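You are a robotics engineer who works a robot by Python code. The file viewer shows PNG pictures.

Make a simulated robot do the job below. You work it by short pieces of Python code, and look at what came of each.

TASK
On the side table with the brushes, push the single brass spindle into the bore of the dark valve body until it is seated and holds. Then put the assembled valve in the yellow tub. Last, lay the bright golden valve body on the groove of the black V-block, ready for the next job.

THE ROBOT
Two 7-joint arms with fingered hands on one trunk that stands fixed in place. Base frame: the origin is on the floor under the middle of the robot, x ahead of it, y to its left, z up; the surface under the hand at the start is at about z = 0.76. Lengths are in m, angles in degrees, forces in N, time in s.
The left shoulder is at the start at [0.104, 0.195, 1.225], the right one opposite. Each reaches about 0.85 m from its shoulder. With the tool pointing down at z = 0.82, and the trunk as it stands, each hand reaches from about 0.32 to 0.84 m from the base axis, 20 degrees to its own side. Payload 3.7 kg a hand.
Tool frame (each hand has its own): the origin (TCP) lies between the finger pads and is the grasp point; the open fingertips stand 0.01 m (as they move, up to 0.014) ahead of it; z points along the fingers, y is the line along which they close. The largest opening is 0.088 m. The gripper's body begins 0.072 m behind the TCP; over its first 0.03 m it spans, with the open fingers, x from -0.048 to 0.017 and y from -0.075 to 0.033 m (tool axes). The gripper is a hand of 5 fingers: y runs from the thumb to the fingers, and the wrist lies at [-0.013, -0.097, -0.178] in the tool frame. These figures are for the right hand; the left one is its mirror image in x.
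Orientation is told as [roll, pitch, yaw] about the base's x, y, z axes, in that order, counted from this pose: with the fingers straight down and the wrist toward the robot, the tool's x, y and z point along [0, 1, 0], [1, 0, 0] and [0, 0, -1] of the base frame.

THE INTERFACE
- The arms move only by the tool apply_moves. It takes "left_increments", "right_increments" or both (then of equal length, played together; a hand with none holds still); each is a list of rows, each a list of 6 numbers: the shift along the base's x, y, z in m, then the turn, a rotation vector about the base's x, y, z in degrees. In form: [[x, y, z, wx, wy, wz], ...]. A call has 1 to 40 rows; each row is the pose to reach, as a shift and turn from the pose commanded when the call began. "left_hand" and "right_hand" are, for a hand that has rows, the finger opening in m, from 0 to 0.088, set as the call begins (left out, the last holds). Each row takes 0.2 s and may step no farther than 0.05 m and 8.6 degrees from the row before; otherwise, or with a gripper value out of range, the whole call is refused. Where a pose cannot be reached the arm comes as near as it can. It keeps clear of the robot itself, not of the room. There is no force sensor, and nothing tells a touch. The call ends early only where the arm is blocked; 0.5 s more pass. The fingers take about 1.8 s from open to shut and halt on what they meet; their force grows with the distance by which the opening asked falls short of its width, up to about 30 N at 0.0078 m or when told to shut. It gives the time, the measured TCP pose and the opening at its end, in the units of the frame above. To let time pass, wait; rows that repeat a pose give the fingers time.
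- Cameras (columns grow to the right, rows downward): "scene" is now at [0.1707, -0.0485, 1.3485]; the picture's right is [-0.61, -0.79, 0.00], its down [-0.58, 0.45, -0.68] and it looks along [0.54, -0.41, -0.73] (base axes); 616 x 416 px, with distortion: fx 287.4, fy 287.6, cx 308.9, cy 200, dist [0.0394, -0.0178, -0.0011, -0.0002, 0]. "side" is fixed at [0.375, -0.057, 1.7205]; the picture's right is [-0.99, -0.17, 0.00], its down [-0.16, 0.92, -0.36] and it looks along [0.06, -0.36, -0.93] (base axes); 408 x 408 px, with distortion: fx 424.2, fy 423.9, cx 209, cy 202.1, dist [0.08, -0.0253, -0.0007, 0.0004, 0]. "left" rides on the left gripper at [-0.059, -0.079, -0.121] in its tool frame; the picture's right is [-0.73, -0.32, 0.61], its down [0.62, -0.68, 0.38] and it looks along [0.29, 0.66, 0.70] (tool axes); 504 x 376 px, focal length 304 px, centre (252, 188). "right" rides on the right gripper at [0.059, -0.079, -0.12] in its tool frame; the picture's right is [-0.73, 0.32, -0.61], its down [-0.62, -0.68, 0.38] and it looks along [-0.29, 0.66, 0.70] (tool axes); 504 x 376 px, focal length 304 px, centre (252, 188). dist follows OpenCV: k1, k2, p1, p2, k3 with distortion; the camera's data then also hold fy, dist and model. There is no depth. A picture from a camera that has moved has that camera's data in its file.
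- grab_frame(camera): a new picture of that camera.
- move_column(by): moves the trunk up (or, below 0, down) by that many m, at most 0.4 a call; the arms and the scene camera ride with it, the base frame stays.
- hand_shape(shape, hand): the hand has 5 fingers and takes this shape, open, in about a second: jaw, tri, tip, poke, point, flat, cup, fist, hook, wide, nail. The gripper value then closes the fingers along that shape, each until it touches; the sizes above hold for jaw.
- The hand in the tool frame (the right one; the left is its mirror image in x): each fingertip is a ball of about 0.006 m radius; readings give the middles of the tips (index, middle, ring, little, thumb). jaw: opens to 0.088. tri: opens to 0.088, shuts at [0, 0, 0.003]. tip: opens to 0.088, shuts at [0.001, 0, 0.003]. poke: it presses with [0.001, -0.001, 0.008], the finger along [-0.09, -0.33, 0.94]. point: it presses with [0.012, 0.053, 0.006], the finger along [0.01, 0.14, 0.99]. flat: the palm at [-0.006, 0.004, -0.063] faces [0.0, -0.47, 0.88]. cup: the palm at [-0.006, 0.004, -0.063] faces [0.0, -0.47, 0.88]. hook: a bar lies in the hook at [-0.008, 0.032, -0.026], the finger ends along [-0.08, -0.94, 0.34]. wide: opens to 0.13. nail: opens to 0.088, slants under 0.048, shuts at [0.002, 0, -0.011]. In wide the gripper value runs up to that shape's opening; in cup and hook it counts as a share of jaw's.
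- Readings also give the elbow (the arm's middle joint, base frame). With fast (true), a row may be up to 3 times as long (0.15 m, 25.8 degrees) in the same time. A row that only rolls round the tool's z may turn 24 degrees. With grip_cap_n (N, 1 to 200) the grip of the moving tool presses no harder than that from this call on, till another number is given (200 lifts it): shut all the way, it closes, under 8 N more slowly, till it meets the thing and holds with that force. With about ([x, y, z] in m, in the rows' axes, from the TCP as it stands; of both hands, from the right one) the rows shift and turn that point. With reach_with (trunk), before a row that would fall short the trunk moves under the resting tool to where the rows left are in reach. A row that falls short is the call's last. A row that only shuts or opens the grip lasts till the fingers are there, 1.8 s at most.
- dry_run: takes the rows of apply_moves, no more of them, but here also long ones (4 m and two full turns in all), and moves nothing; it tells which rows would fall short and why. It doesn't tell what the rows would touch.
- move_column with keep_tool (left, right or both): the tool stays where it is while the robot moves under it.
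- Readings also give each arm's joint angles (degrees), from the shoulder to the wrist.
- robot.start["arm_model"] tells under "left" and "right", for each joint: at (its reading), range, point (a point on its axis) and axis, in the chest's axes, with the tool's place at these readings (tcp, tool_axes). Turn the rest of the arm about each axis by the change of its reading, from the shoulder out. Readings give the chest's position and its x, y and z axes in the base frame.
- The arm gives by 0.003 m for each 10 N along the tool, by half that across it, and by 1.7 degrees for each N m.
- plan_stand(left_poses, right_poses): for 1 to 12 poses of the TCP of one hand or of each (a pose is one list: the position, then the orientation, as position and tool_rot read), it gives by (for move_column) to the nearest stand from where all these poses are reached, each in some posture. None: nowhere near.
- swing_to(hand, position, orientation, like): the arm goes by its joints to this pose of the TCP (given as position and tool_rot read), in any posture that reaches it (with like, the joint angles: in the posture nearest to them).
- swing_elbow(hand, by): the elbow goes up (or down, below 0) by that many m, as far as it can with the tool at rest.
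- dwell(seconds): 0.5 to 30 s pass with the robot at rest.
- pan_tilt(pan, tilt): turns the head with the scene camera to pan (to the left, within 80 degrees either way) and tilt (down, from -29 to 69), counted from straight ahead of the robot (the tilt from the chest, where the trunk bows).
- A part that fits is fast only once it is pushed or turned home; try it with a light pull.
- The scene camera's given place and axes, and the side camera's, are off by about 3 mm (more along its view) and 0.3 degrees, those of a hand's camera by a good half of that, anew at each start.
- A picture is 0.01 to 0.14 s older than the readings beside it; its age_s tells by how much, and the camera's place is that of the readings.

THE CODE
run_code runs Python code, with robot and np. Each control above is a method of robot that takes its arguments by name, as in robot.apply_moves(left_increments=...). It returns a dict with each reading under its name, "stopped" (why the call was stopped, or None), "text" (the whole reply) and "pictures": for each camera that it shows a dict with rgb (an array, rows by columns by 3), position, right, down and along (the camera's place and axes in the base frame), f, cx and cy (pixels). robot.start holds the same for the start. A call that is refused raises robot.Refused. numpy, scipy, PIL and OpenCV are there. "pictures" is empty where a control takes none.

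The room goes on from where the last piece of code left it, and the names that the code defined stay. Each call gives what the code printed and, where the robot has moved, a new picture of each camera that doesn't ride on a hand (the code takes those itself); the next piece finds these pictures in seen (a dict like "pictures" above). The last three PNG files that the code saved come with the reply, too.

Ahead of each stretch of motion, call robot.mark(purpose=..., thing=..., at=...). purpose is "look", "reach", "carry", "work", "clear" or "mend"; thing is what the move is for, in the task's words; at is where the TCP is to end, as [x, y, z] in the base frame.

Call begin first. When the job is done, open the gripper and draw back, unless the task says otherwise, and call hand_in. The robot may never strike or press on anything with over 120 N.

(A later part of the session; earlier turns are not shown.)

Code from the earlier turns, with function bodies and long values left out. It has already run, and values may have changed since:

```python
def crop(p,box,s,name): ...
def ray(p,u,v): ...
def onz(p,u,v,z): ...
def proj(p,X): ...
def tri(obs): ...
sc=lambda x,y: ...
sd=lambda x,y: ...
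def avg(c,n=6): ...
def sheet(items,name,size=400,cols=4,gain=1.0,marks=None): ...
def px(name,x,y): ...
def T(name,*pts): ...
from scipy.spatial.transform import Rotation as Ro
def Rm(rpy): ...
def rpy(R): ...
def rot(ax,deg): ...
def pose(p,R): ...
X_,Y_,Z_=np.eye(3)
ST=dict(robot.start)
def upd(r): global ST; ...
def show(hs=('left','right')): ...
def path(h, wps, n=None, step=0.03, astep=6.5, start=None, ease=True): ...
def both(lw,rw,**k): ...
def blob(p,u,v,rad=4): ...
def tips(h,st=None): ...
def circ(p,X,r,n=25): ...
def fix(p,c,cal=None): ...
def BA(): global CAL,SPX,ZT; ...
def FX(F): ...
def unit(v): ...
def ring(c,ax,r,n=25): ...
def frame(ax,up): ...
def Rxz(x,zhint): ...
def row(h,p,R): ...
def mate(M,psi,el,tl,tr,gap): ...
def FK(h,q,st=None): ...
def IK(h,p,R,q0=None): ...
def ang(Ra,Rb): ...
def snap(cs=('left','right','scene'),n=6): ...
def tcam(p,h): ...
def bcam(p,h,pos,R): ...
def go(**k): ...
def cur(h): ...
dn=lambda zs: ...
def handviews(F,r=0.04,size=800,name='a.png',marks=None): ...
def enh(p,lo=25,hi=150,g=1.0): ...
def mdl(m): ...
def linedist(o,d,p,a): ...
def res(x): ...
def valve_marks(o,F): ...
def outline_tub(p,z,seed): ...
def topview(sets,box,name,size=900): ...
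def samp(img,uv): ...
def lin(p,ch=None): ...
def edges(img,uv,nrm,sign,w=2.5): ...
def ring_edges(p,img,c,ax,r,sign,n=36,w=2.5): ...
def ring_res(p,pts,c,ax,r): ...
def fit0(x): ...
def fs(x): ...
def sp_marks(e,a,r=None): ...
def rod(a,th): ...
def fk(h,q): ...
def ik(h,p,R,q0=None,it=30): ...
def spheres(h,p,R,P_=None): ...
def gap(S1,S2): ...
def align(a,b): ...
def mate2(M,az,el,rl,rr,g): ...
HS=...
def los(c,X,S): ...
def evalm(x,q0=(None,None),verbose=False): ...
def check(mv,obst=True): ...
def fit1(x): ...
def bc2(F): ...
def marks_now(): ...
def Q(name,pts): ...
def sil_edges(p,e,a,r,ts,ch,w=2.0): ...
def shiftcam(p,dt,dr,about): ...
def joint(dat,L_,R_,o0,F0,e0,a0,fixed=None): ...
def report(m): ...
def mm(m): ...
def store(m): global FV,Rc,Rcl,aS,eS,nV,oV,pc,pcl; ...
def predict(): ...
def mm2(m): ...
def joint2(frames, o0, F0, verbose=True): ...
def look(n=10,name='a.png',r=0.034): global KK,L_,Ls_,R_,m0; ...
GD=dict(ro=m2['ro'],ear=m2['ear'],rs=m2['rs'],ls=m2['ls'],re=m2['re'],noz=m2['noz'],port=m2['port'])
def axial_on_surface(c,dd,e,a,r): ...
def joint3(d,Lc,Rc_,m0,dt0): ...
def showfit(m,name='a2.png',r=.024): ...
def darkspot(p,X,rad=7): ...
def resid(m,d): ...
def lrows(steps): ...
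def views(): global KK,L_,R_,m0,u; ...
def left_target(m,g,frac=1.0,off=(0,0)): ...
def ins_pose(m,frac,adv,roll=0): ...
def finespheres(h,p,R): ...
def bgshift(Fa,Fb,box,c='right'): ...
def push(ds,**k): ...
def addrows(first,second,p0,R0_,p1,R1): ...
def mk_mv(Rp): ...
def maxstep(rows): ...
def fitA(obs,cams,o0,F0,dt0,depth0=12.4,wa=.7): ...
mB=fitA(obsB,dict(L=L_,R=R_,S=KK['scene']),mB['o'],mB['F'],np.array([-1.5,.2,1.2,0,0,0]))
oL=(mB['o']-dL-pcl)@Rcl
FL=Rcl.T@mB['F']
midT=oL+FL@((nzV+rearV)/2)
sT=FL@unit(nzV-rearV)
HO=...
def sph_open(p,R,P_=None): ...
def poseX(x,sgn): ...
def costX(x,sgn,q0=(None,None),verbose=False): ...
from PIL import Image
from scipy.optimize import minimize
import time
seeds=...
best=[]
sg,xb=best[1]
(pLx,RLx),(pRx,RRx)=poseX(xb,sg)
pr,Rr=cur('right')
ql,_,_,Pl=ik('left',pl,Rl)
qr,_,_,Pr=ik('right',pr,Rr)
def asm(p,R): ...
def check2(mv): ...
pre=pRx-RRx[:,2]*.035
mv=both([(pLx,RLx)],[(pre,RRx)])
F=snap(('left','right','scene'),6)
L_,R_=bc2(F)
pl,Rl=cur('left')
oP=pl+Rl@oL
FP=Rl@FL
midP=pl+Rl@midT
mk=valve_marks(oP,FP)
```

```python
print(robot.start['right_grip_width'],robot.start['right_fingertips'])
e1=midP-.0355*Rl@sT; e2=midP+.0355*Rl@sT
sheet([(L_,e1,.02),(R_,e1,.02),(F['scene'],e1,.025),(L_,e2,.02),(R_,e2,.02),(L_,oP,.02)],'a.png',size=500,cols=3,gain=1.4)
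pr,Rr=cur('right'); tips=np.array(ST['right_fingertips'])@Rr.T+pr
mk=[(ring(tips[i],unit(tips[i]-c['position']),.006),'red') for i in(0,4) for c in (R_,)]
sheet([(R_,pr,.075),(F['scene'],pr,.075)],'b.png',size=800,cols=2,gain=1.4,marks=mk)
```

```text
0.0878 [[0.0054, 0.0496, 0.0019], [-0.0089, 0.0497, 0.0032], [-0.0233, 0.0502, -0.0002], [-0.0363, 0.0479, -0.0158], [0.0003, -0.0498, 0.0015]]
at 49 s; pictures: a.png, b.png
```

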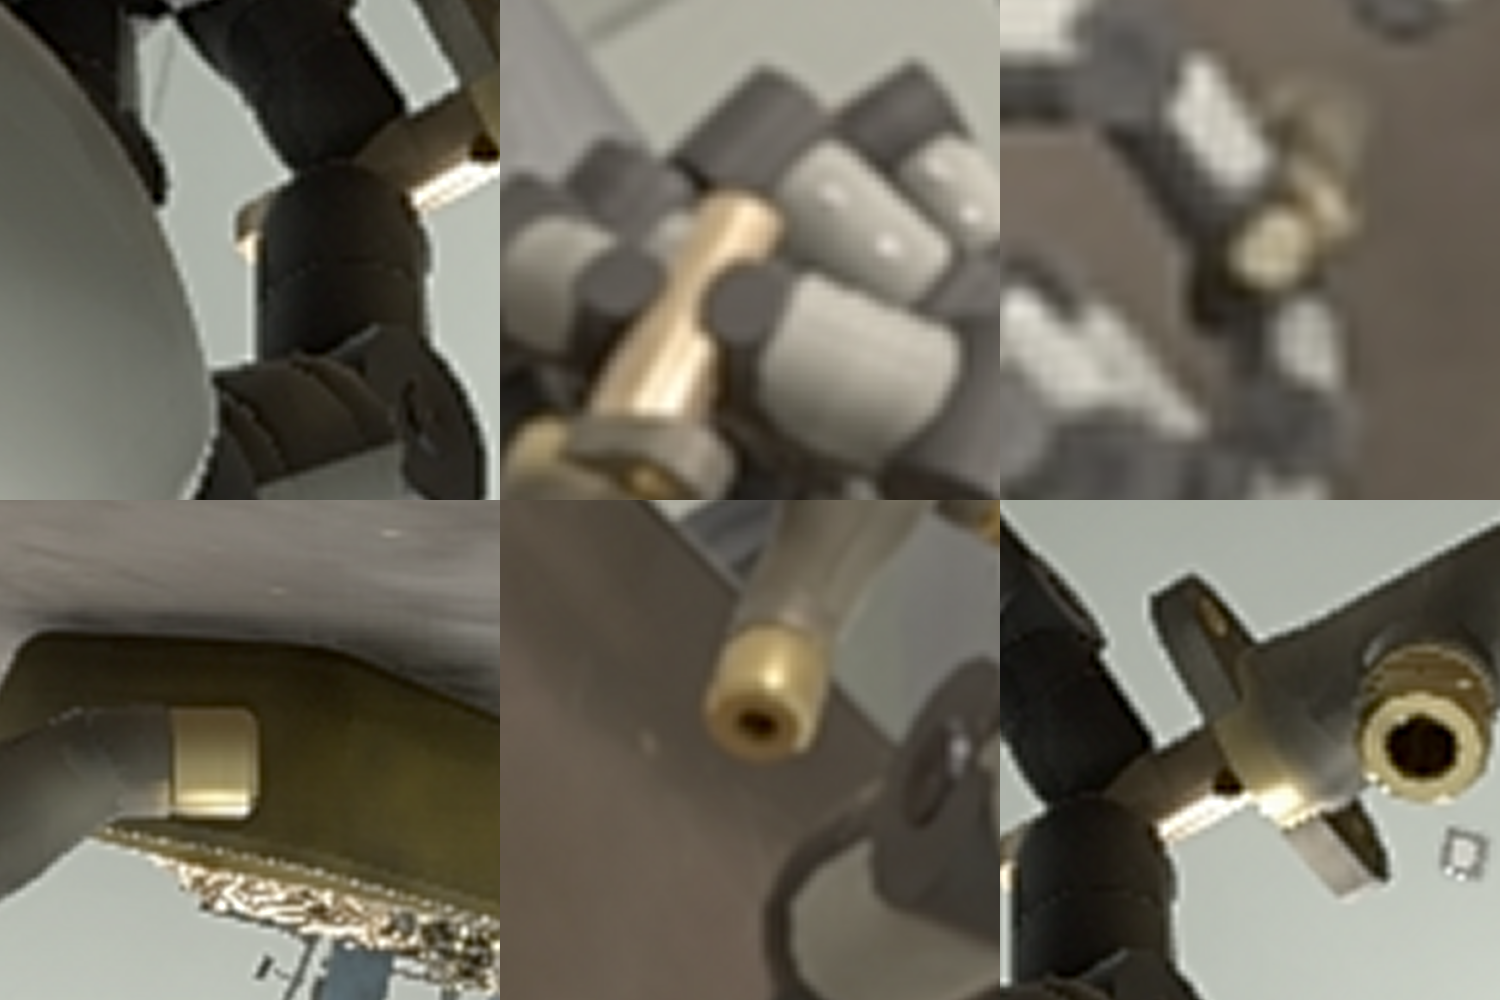

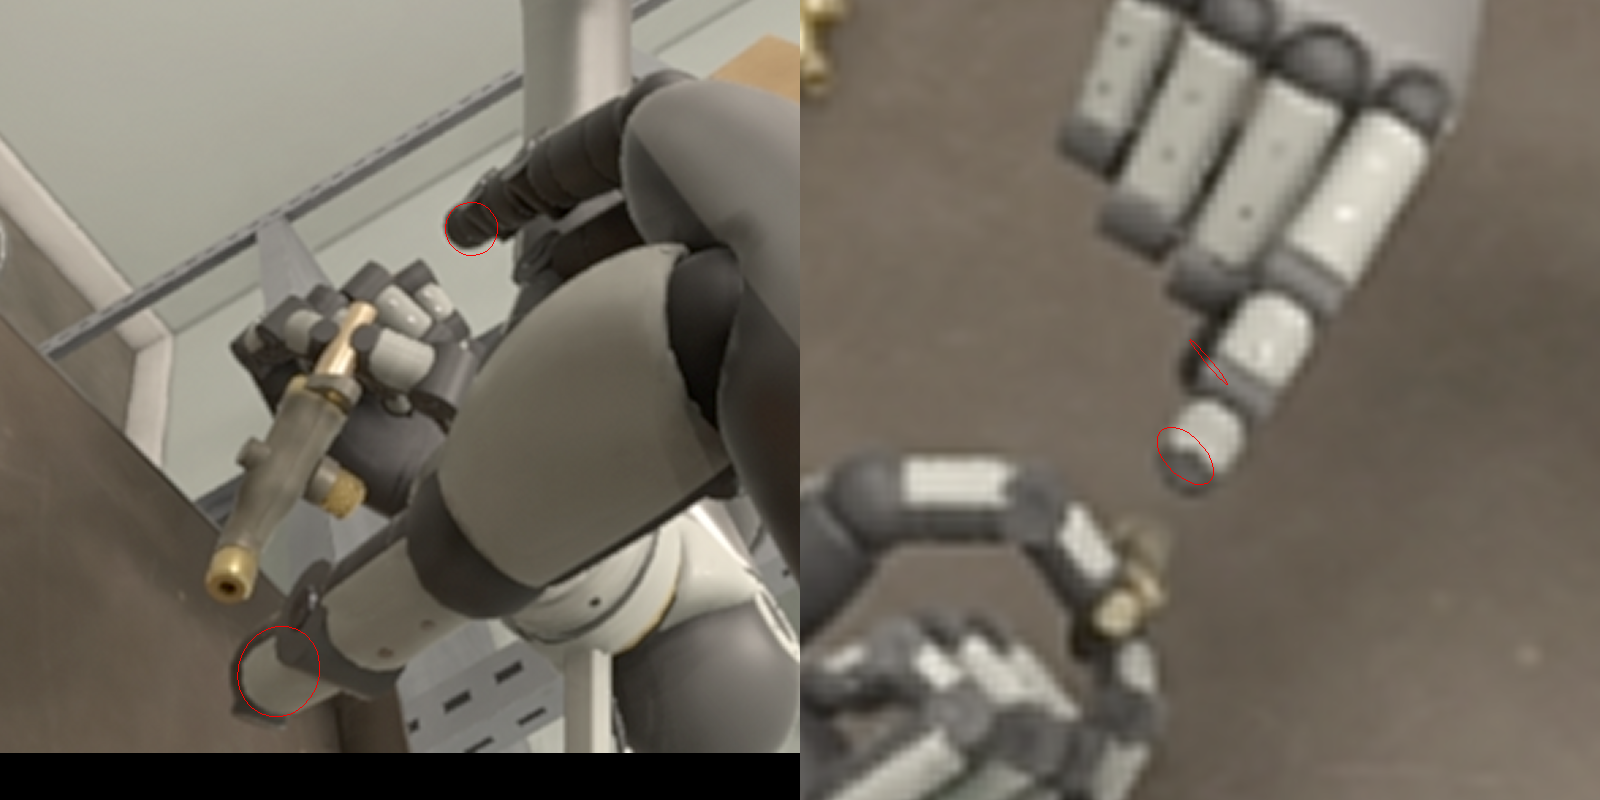

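```python
E1=T('a.png',(241,232),(745,217),(1272,250)); E1b=T('a.png',(241,232),(745,217)); E2=T('a.png',(260,762),(755,722))
print(E1,E1b,E2)
g=lambda X:(X[0] if isinstance(X,tuple) else X)
for X in (E1,E1b,E2): print(((g(X)-pr)@Rr*1e3).round(1))
print('pred',((e1-pr)@Rr*1e3).round(1),((e2-pr)@Rr*1e3).round(1))
print('Lcam in R',((L_['position']-pr)@Rr*1e3).round(),'Rcam',((R_['position']-pr)@Rr*1e3).round(),'S',((F['scene']['position']-pr)@Rr*1e3).round())
print('valve axes in R',(Rr.T@FP).T.round(2))
print('left tips in R',((np.array(ST['left_fingertips'])@Rl.T+pl-pr)@Rr*1e3).round(1))
FBEF=F; LBEF=L_
```

```text
(array([ 0.5173, -0.2342,  0.8545]), [0.0014, 0.0006, 0.001]) (array([ 0.5171, -0.2334,  0.8541]), [0.0008, 0.0008]) (array([ 0.5603, -0.2735,  0.8124]), [0.0009, 0.0009])
[ 2.1 36.9 35.7]
[ 2.1 37.2 36.5]
[  1.6 -35.   34. ]
pred [ 0.  35.5 36. ] [  0.  -35.5  36. ]
Lcam in R [-131.  -34.   73.] Rcam [  58.  -79. -123.] S [-20. 510. -87.]
valve axes in R [[ 0.01 -1.    0.06]
 [-1.   -0.01 -0.05]
 [ 0.05 -0.06 -1.  ]]
left tips in R [[  4.5  25.4  42.3]
 [-27.6  39.2  62.1]
 [-33.4  53.1  61.5]
 [-38.1  62.6  62.3]
 [ -4.8  26.7  35.1]]
at 49 s; pictures: none, as the robot has not moved
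```

```python
pr,Rr=cur('right')
Rg=Rr@rot(X_,1.5); pg=pr+Rr@np.array([.0019,.0012,.0317])
robot.mark(purpose='reach',thing='brass spindle and dark valve body, by their two ends',at=[float(v) for v in pg])
r=go(right_increments=path('right',[(pg,Rg)],step=.012)); show()
F=snap(('left','right','scene'),4); L_,R_=bc2(F); pr,Rr=cur('right')
print(ST['right_fingertips'])
mid2=(E1b[0]+E2[0])/2
sheet([(L_,mid2,.06),(R_,mid2,.06),(F['scene'],mid2,.06)],'a.png',size=600,cols=3,gain=1.4)
```

```text
t 50.6 stopped None
left [0.519, -0.2453, 0.8502] [106.0, 36.8, 166.4] 0.0002 nail J [86.0, -5.4, -80.0, 50.4, 137.6, -84.5, 131.8] elb [0.4734, 0.1355, 0.9482]
right [0.54, -0.2554, 0.8354] [-22.2, -35.9, 136.9] 0.0772 tip J [84.1, 61.1, -76.2, 77.6, -29.9, 96.5, 50.1] elb [0.3487, -0.4729, 1.0241]
[[0.0, 0.0488, 0.0015], [-0.0083, -0.0035, -0.039], [-0.021, -0.0064, -0.0462], [-0.0303, -0.0079, -0.0515], [0.0001, -0.0497, 0.0006]]
at 51 s; pictures: scene, side, a.png
```

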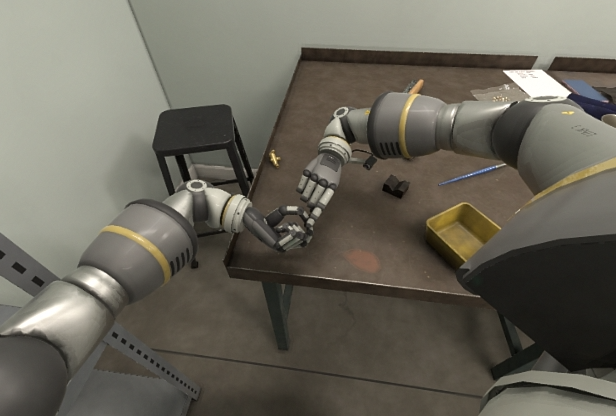

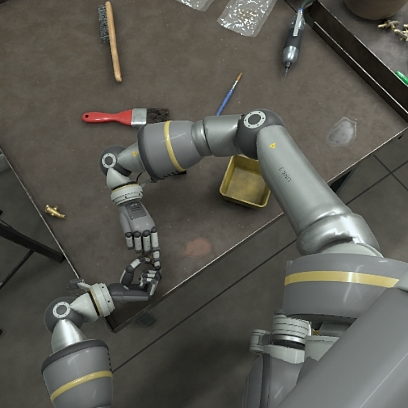

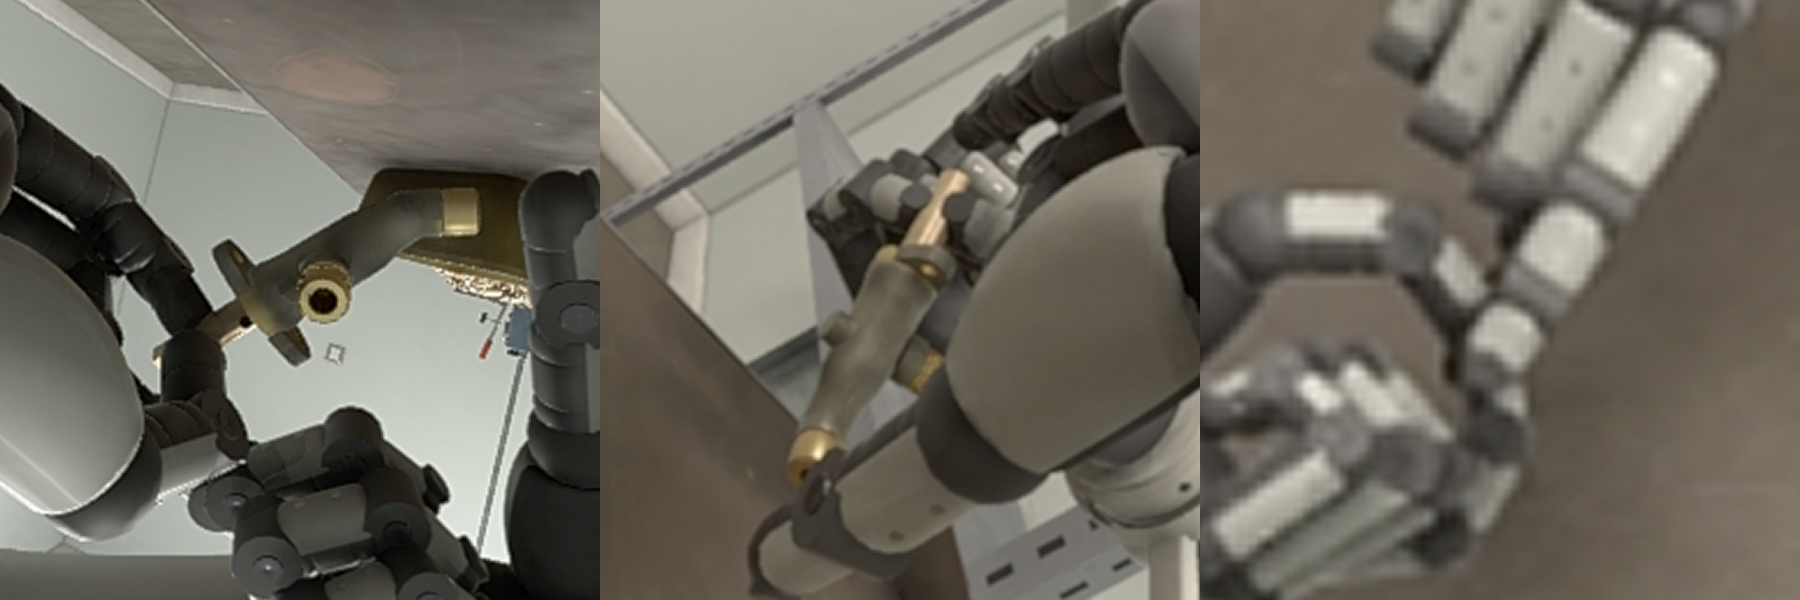

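```python
robot.mark(purpose='work',thing='brass spindle, pressed home in the dark valve body',at=[float(v) for v in pg])
r=go(right_increments=[[0]*6]*3,right_hand=0.068); show()
print(ST['right_fingertips'])
F=snap(('left','right','scene'),4); L_,R_=bc2(F); pr,Rr=cur('right')
sheet([(L_,mid2,.06),(R_,mid2,.06),(F['scene'],mid2,.06)],'a.png',size=600,cols=3,gain=1.4)
sheet([(LBEF,oP,.015),(L_,oP,.015)],'b.png',size=600,cols=2,gain=1.7)
```

```text
t 52.8 stopped None
left [0.5191, -0.2453, 0.8502] [106.1, 36.8, 166.4] 0.0002 nail J [86.0, -5.4, -80.0, 50.4, 137.6, -84.5, 131.8] elb [0.4734, 0.1355, 0.9482]
right [0.5397, -0.2554, 0.835] [-22.2, -36.0, 136.9] 0.0681 tip J [84.0, 61.1, -76.1, 77.6, -29.9, 96.5, 50.0] elb [0.3487, -0.4729, 1.0241]
[[-0.0001, 0.043, 0.0017], [-0.0078, -0.0032, -0.0401], [-0.0205, -0.0056, -0.0468], [-0.0304, -0.0067, -0.0516], [-0.0002, -0.0397, 0.0035]]
at 53 s; pictures: scene, side, a.png, b.png
```

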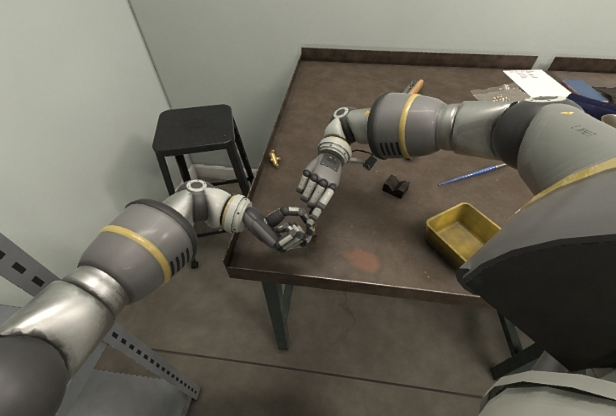

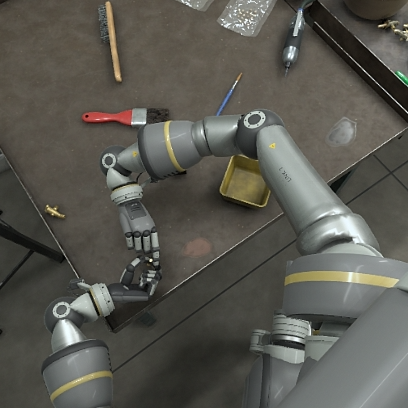

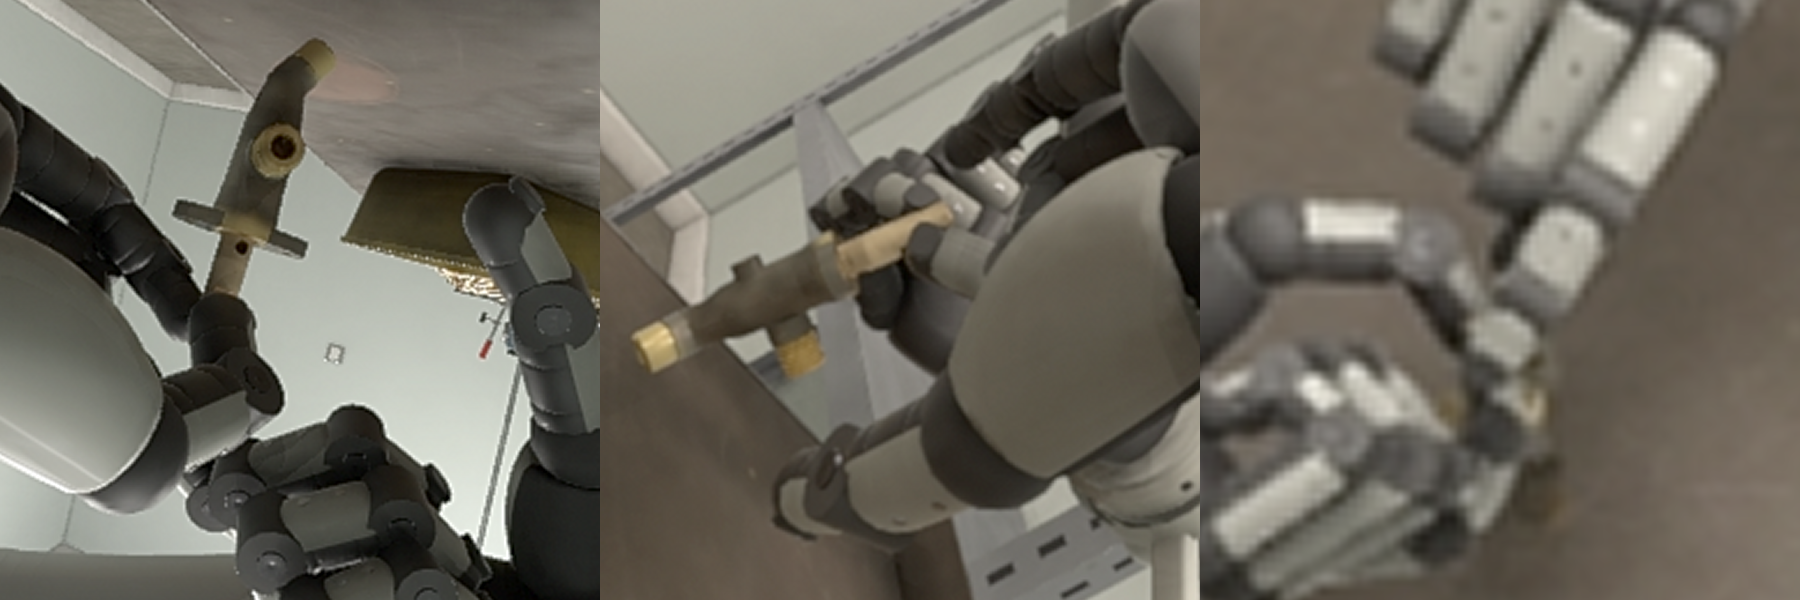

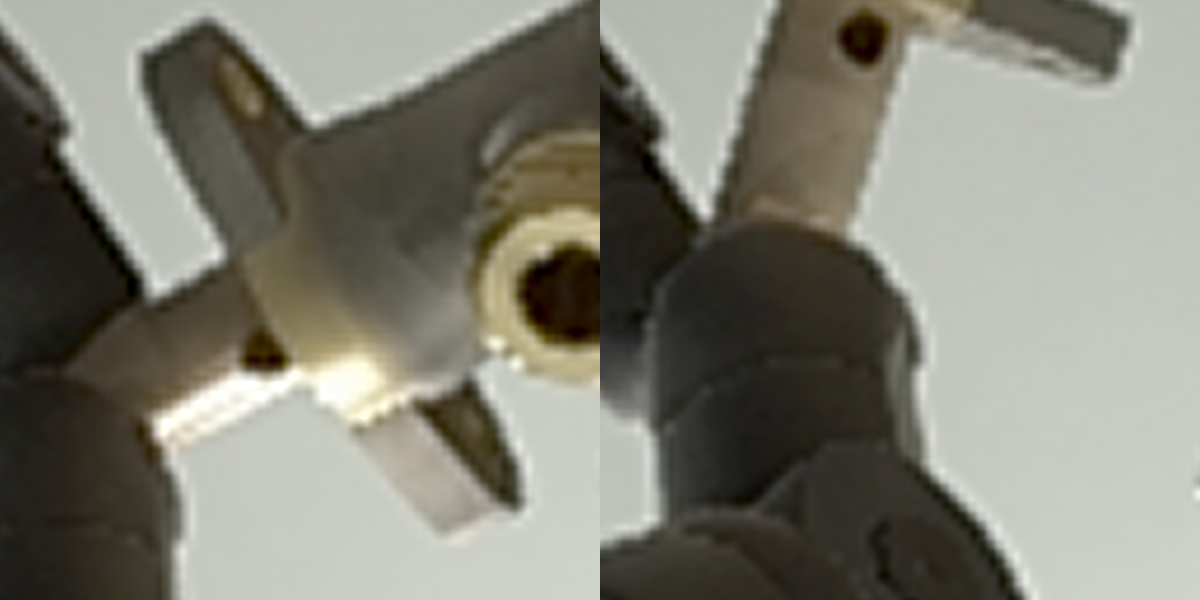

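```python
F=snap(('left','right','scene'),8); L_,R_=bc2(F)
print(ST['left_fingertips'])
# rough centre
sheet([(L_,mid2,.06),(R_,mid2,.06)],'t.png',size=600,cols=2)
c0=T('t.png',(248,205),(815,275))[0]; print(c0)
sheet([(L_,c0,.04),(R_,c0,.04)],'a.png',size=900,cols=2,gain=1.5)
tl=np.array(ST['left_fingertips'])@Rl.T+pl
sheet([(L_,(tl[0]+tl[4])/2,.022),(R_,(tl[0]+tl[4])/2,.022)],'b.png',size=700,cols=2,gain=1.7)
print({k:(v if not isinstance(v,dict) else '..') for k,v in mB.items()})
```

```text
[[-0.0033, 0.0037, -0.0108], [0.0072, -0.0013, -0.049], [0.0211, -0.003, -0.0543], [0.0305, -0.0039, -0.0594], [-0.0103, -0.004, -0.0119]]
[ 0.524  -0.2445  0.8169]
{'ro': np.float64(0.006937150075375353), 'ear': np.float64(0.01082144045248708), 'rs': 0.0036, 'ls': np.float64(0.0371481898183151), 're': np.float64(0.003667629920147804), 'noz': array([0.0428, 0.0006, 0.0046]), 'port': array([0.016 , 0.0188, 0.0003]), 'hole': np.float64(0.014741874827808027), 'o': array([ 0.5921, -0.2465,  0.817 ]), 'F': array([[ 0.5952,  0.6707,  0.4427],
       [-0.0203,  0.5632, -0.826 ],
       [-0.8033,  0.4827,  0.3488]]), 'a': array([ 0.5945, -0.0097, -0.8041]), 'e': array([ 0.5996, -0.2466,  0.8068]), 'dt': array([-1.448 ,  0.5243,  1.4172,  0.1363, -0.6797, -0.257 ]), 'L': '..', 'R': '..', 'S': '..'}
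at 53 s; pictures: t.png, a.png, b.png
```

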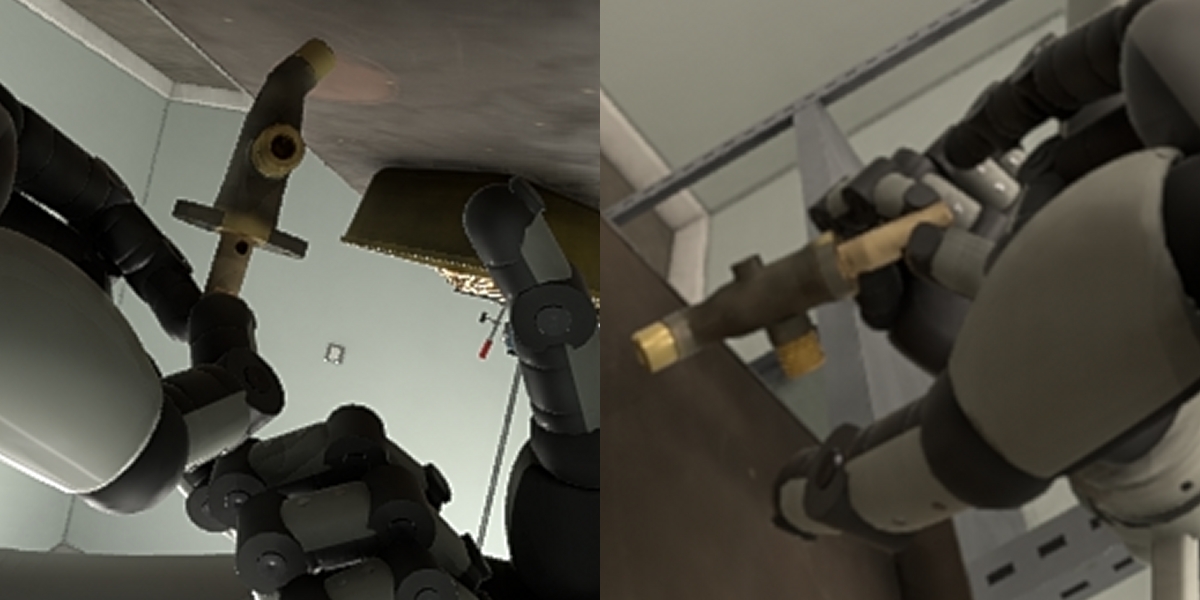

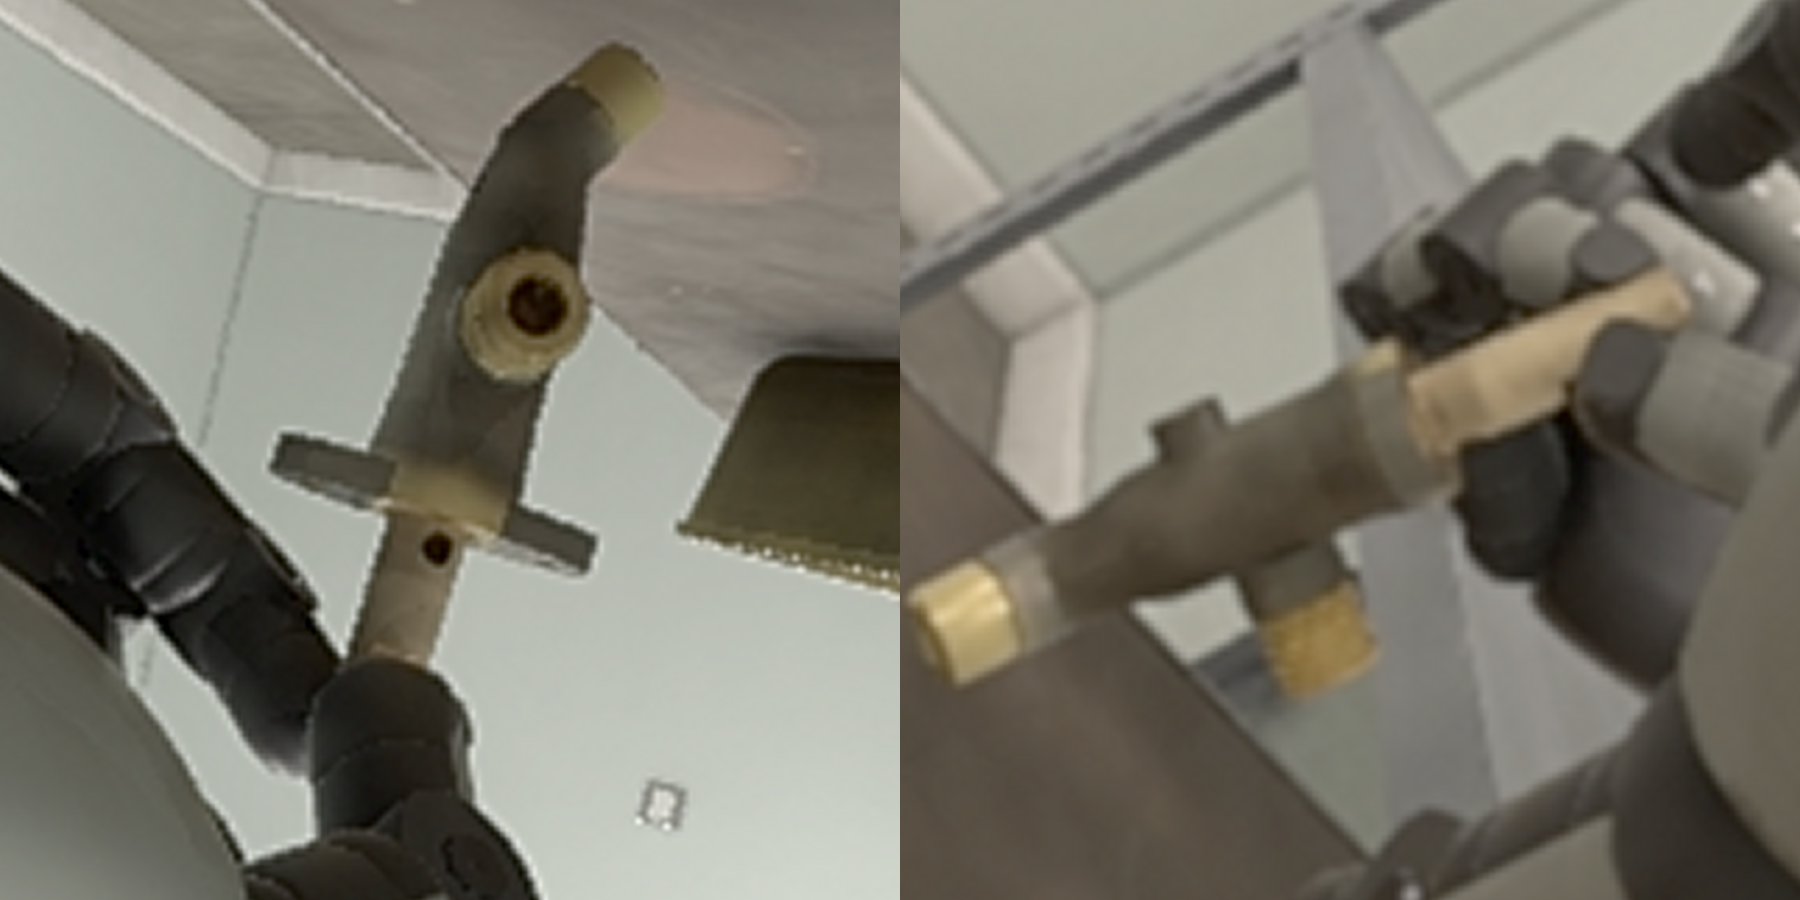

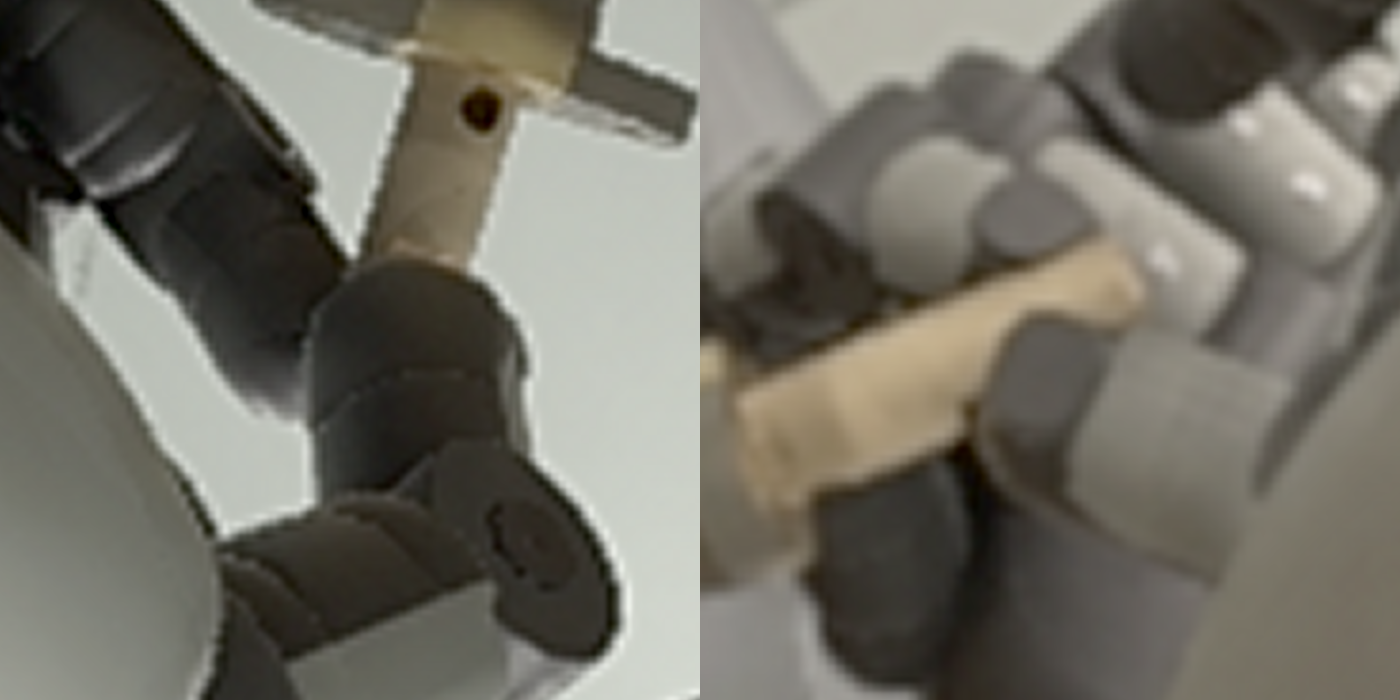

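```python
n='a.png'
noz=T(n,(617,92),(965,620)); port=T(n,(537,305),(1330,680)); mo=T(n,(428,520),(1428,418))
print(noz,port,mo)
# initial frame
from scipy.spatial.transform import Rotation as Ro
Mloc=np.array([GD['noz'],GD['port'],[0,0,0]]); Mw=np.array([noz[0],port[0],mo[0]])
Rf=Ro.align_vectors(Mw-Mw.mean(0),Mloc-Mloc.mean(0))[0].as_matrix(); of=Mw.mean(0)-Rf@Mloc.mean(0)
q=lambda *p:Q(n,list(p))
obs={'L':dict(noz=q((617,92))[0],port=q((537,305))[0],hole=q((436,549))[0],sil=q((383,530),(358,625),(460,570),(434,650)),body=q((373,440),(420,320),(527,455),(548,385)),
      earB=q((312,480))[0],earT=q((545,560))[0]),
     'R':dict(noz=q((965,620))[0],port=q((1330,680))[0],boss=q((1187,412))[0],rear=q((1678,290))[0],sil=q((1440,364),(1560,310),(1470,440),(1565,388)),body=q((1240,421),(1340,378),(1360,525),(1390,510)))}
mC=fitA(obs,dict(L=L_,R=R_),of,Rf,mB['dt'])
print(mC['o'],mC['F'].T.round(3),mC['a'], 'rear',mC['e']-mC['ls']*mC['a'],'noz',mC['o']+mC['F']@[.046,0,.006])
sheet([(mC['L'],c0,.04),(R_,c0,.04)],'b.png',size=900,cols=2,gain=1.5,marks=mm2(mC)+valve_marks(mC['o'],mC['F']))
print('in left',((mC['o']-pl)@Rl*1e3).round(1),(Rl.T@mC['F']).T.round(2))
print('in right',((mC['o']-pr)@Rr*1e3).round(1),(Rr.T@mC['F']).T.round(2))
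for i in(0,4): d=tl[i]-mC['o']; print('left tip in valve frame',(d@mC['F']*1e3).round(1))
```

```text
(array([ 0.5223, -0.2531,  0.7819]), [0.0009, 0.0009]) (array([ 0.5405, -0.2409,  0.8052]), [0.0001, 0.0001]) (array([ 0.5248, -0.2435,  0.8238]), [0.0004, 0.0004])
rms 0.35 depth, angles [12.    0.95 -0.28] sd [0.22 0.97 0.43 0.55 0.36 0.94 0.25 0.54 0.55] cam [-2.   1.4 -0.   0.1 -0.5 -0.4  0.   0.   0. ]
[ 0.5239 -0.2419  0.8235] [[-0.09  -0.121 -0.989]
 [ 0.953  0.278 -0.121]
 [ 0.289 -0.953  0.09 ]] [-0.0757 -0.1113 -0.9909] rear [ 0.5258 -0.2391  0.8484] noz [ 0.5215 -0.2531  0.7785]
in left [-21.   13.  -11.6] [[-0.77  0.64 -0.07]
 [-0.45 -0.62 -0.64]
 [-0.46 -0.46  0.76]]
in right [ 8.6  9.5 20.4] [[ 0.44 -0.59  0.68]
 [-0.87 -0.48  0.14]
 [ 0.24 -0.65 -0.72]]
left tip in valve frame [-19.5  -2.8  -3.2]
left tip in valve frame [-19.    5.8   2.7]
at 53 s; pictures: b.png
```

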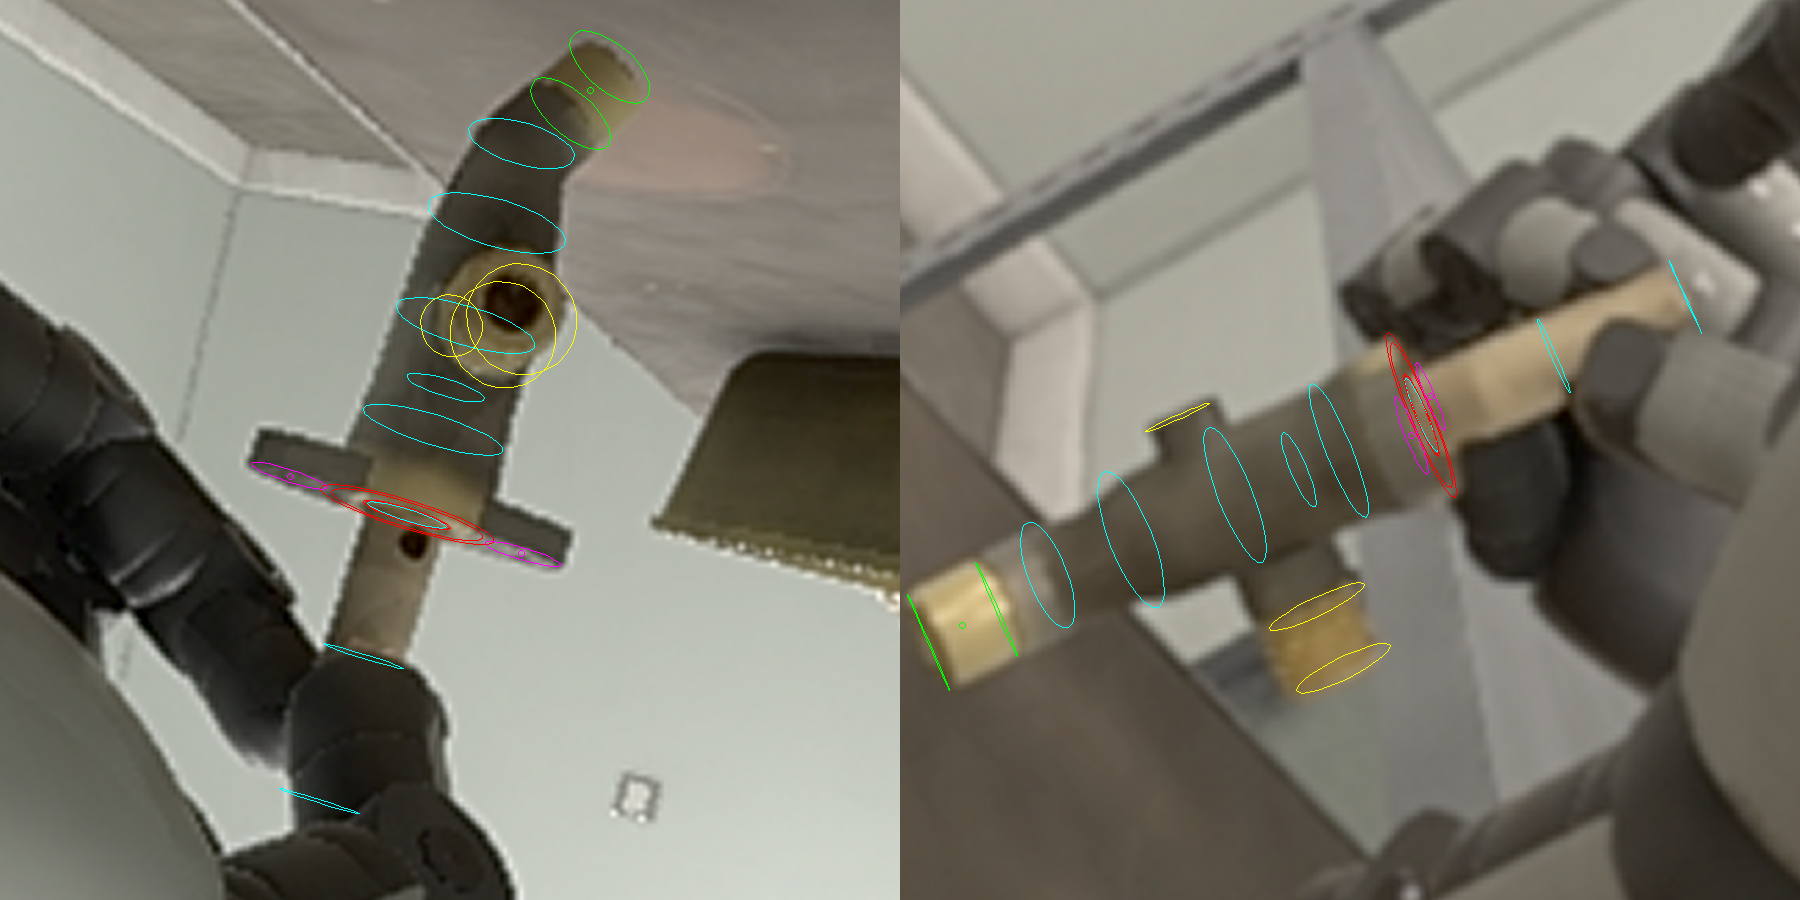

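```python
FAFT=F; LAFT=L_; RAFT=R_
RBEF=bcam(FBEF['right'],'right',pre,RRx)
def unwrap(p,o,Fv,name,span=(-.016,.022),half=.018,sc=25000,gain=1.6):
    # view rectified on the plane through the axis that faces the camera
    a=Fv[:,0]; v=unit(np.cross(a,p['position']-o))
    W=int((span[1]-span[0])*sc); H=int(2*half*sc)
    xs,ys=np.meshgrid(span[0]+np.arange(W)/sc,-half+np.arange(H)/sc)
    P=o+xs[...,None]*a+ys[...,None]*v
    uv=proj(p,P.reshape(-1,3)).reshape(H,W,2).astype(np.float32)
    import cv2
    im=cv2.remap(p['rgb'].astype(np.float32),uv[...,0],uv[...,1],cv2.INTER_CUBIC)
    return Image.fromarray((255*(np.clip(im,0,255)/255)**(1/gain)).astype(np.uint8))
sheet([(LBEF,oP+.008*FP[:,0],.04),(RBEF,oP+.008*FP[:,0],.04)],'a.png',size=900,cols=2,gain=1.5)
```

```text
at 53 s; pictures: a.png
```

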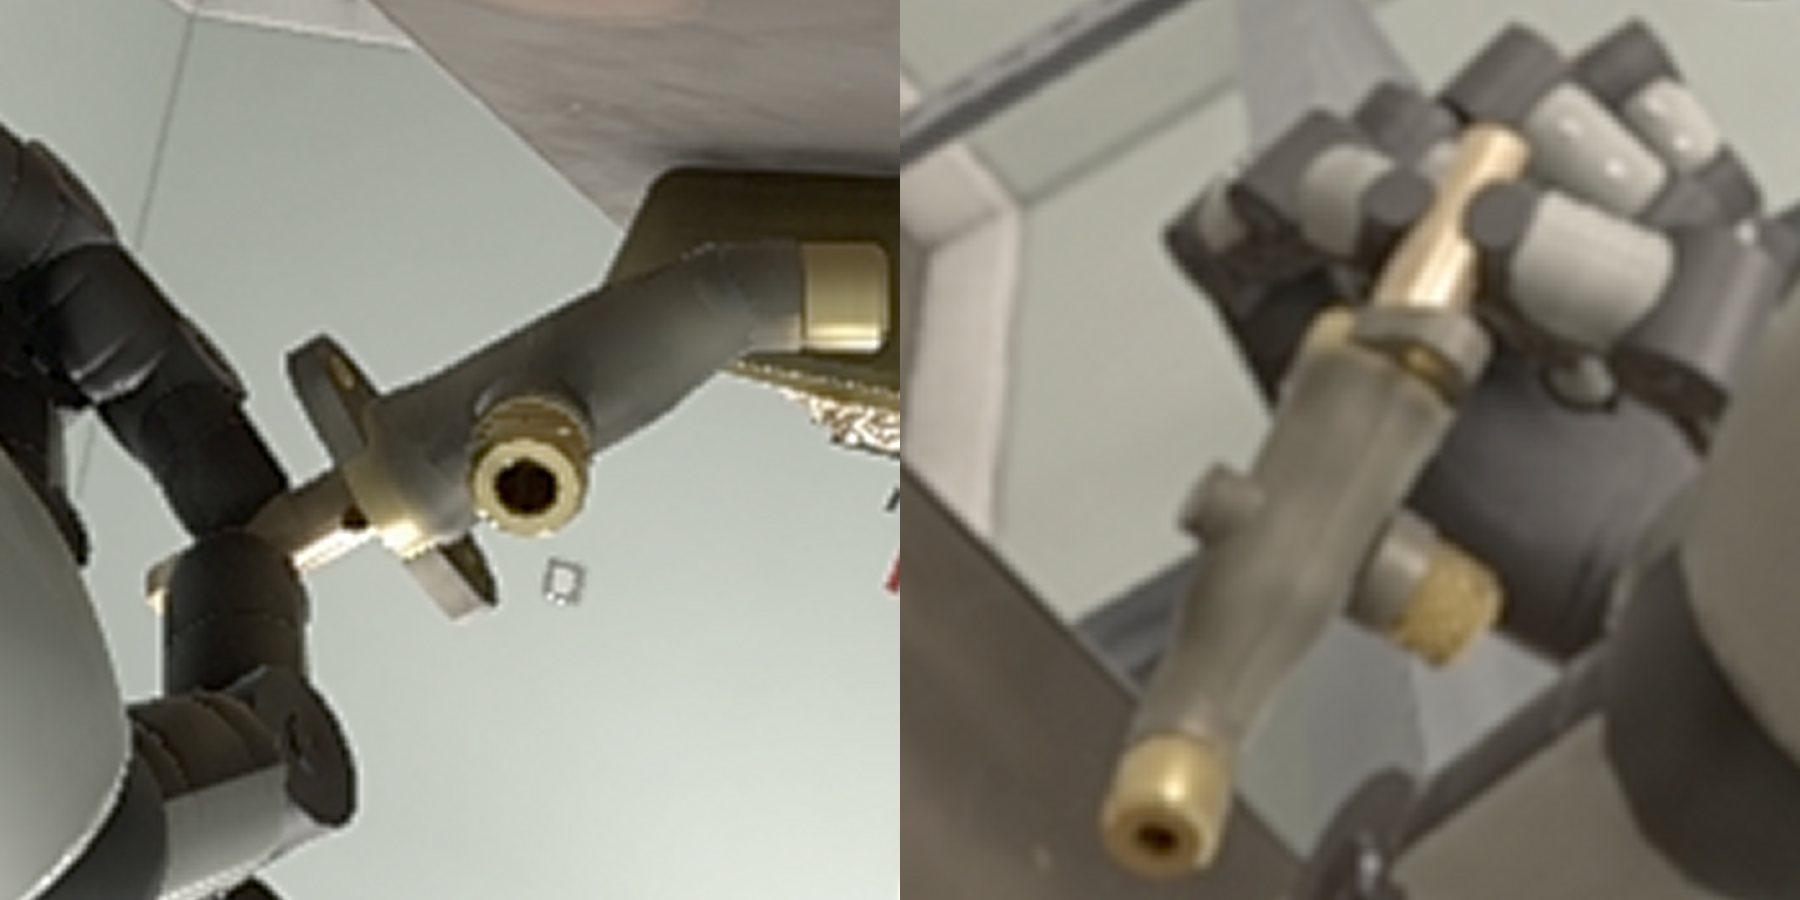

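```python
n='a.png'; q=lambda *p:Q(n,list(p))
obs={'L':dict(noz=q((845,297))[0],port=q((526,487))[0],hole=q((354,519))[0],sil=q((295,488),(335,468),(310,570),(365,540)),body=q((420,381),(540,320),(470,531),(620,440)),
      earBb=q((343,378))[0],earTb=q((470,566))[0],rear=q((153,588))[0]),
     'R':dict(noz=q((1168,800))[0],port=q((1468,628))[0],boss=q((1198,498))[0],rear=q((1502,150))[0],sil=q((1378,280),(1420,212),(1472,290)),body=q((1288,395),(1255,460),(1445,435),(1410,490)),earTb=q((1420,362))[0])}
mD=fitA(obs,dict(L=LBEF,R=RBEF),oP,FP,mC['dt'])
ims=[]
from PIL import ImageDraw
for m in (mD,mC):
    im=unwrap(m['L'],m['o'],m['F'],'x'); d=ImageDraw.Draw(im)
    v=unit(m['L']['position']-m['o']); print('view angle',np.degrees(np.arcsin(v@m['F'][:,0])).round(1))
    a=m['F'][:,0]; w=unit(np.cross(a,m['L']['position']-m['o'])); nn=np.cross(a,w)
    def toim(X):
        X=np.atleast_2d(X); c=m['L']['position']; D=X-c; t=((m['o']-c)@nn)/(D@nn); P=c+D*t[:,None]-m['o']
        return [((p@a+.016)*25000,(p@w+.018)*25000) for p in P]
    d.line(toim(ring(m['o'],a,.007)),fill='red')
    for s in(1,-1): d.line(toim(ring(m['o']+s*.0108*m['F'][:,2],a,.0037)),fill='magenta')
    ims.append(im)
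W=Image.new('RGB',(1900,900)); W.paste(ims[0],(0,0)); W.paste(ims[1],(950,0)); W.save('b.png')
```

```text
rms 0.51 depth, angles [12.64  0.82  0.65] sd [0.26 1.39 0.48 0.85 0.65 0.81 0.36 0.78 0.78] cam [-1.5 -0.   0.5  0.1 -1.  -0.1  0.   0.   0. ]
view angle 18.0
view angle -9.0
at 53 s; pictures: b.png
```

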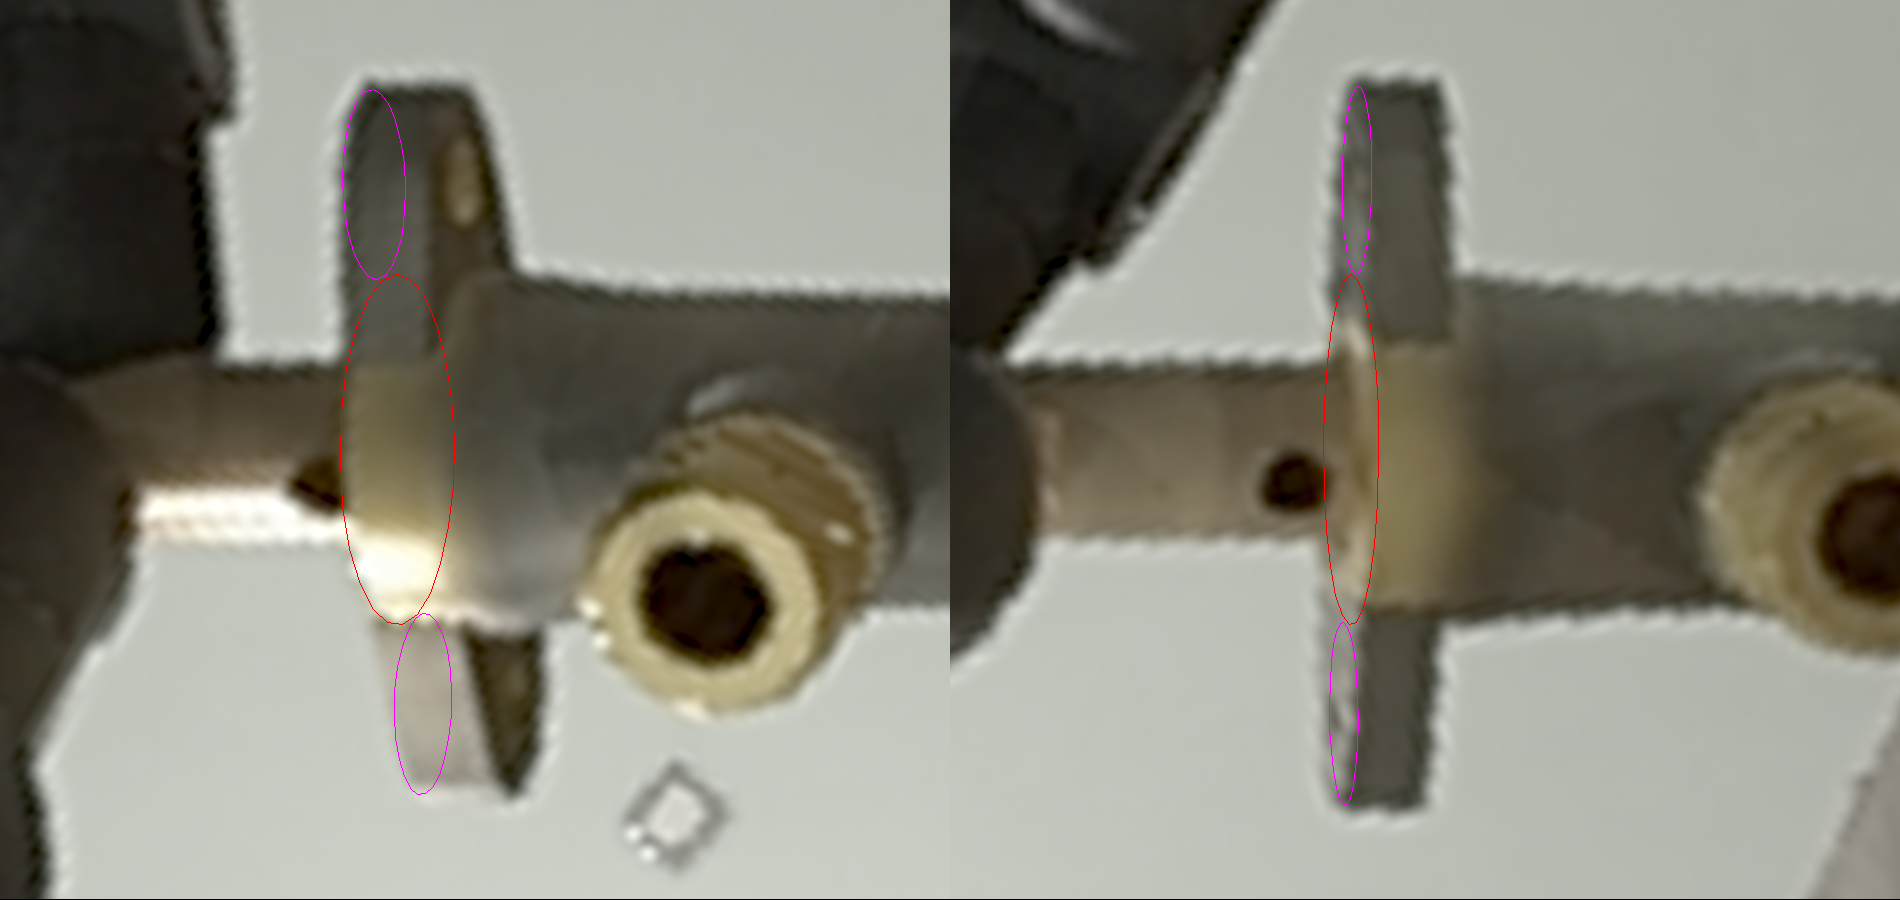

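```python
lst=[]
for k,v in list(globals().items()):
    if isinstance(v,dict):
        if 'rgb' in v: lst.append((k,None,v))
        else:
            for kk,vv in v.items():
                if isinstance(vv,dict) and 'rgb' in vv: lst.append((k,kk,vv))
seenid=set(); uniq=[]
for k,kk,v in lst:
    if v['rgb'].shape[:2]==(376,504):
        h=hash(v['rgb'].tobytes())
        if h not in seenid: seenid.add(h); uniq.append((k,kk,v))
print(len(uniq))
cols=7; W=Image.new('RGB',(252*cols,188*((len(uniq)+cols-1)//cols))); d=ImageDraw.Draw(W)
for i,(k,kk,v) in enumerate(uniq):
    W.paste(Image.fromarray(v['rgb'].astype(np.uint8)).resize((252,188)),(252*(i%cols),188*(i//cols))); d.text((252*(i%cols)+3,188*(i//cols)+3),f'{i} {k} {kk}',fill='yellow')
W.save('a.png')
```

```text
53
at 53 s; pictures: a.png
```

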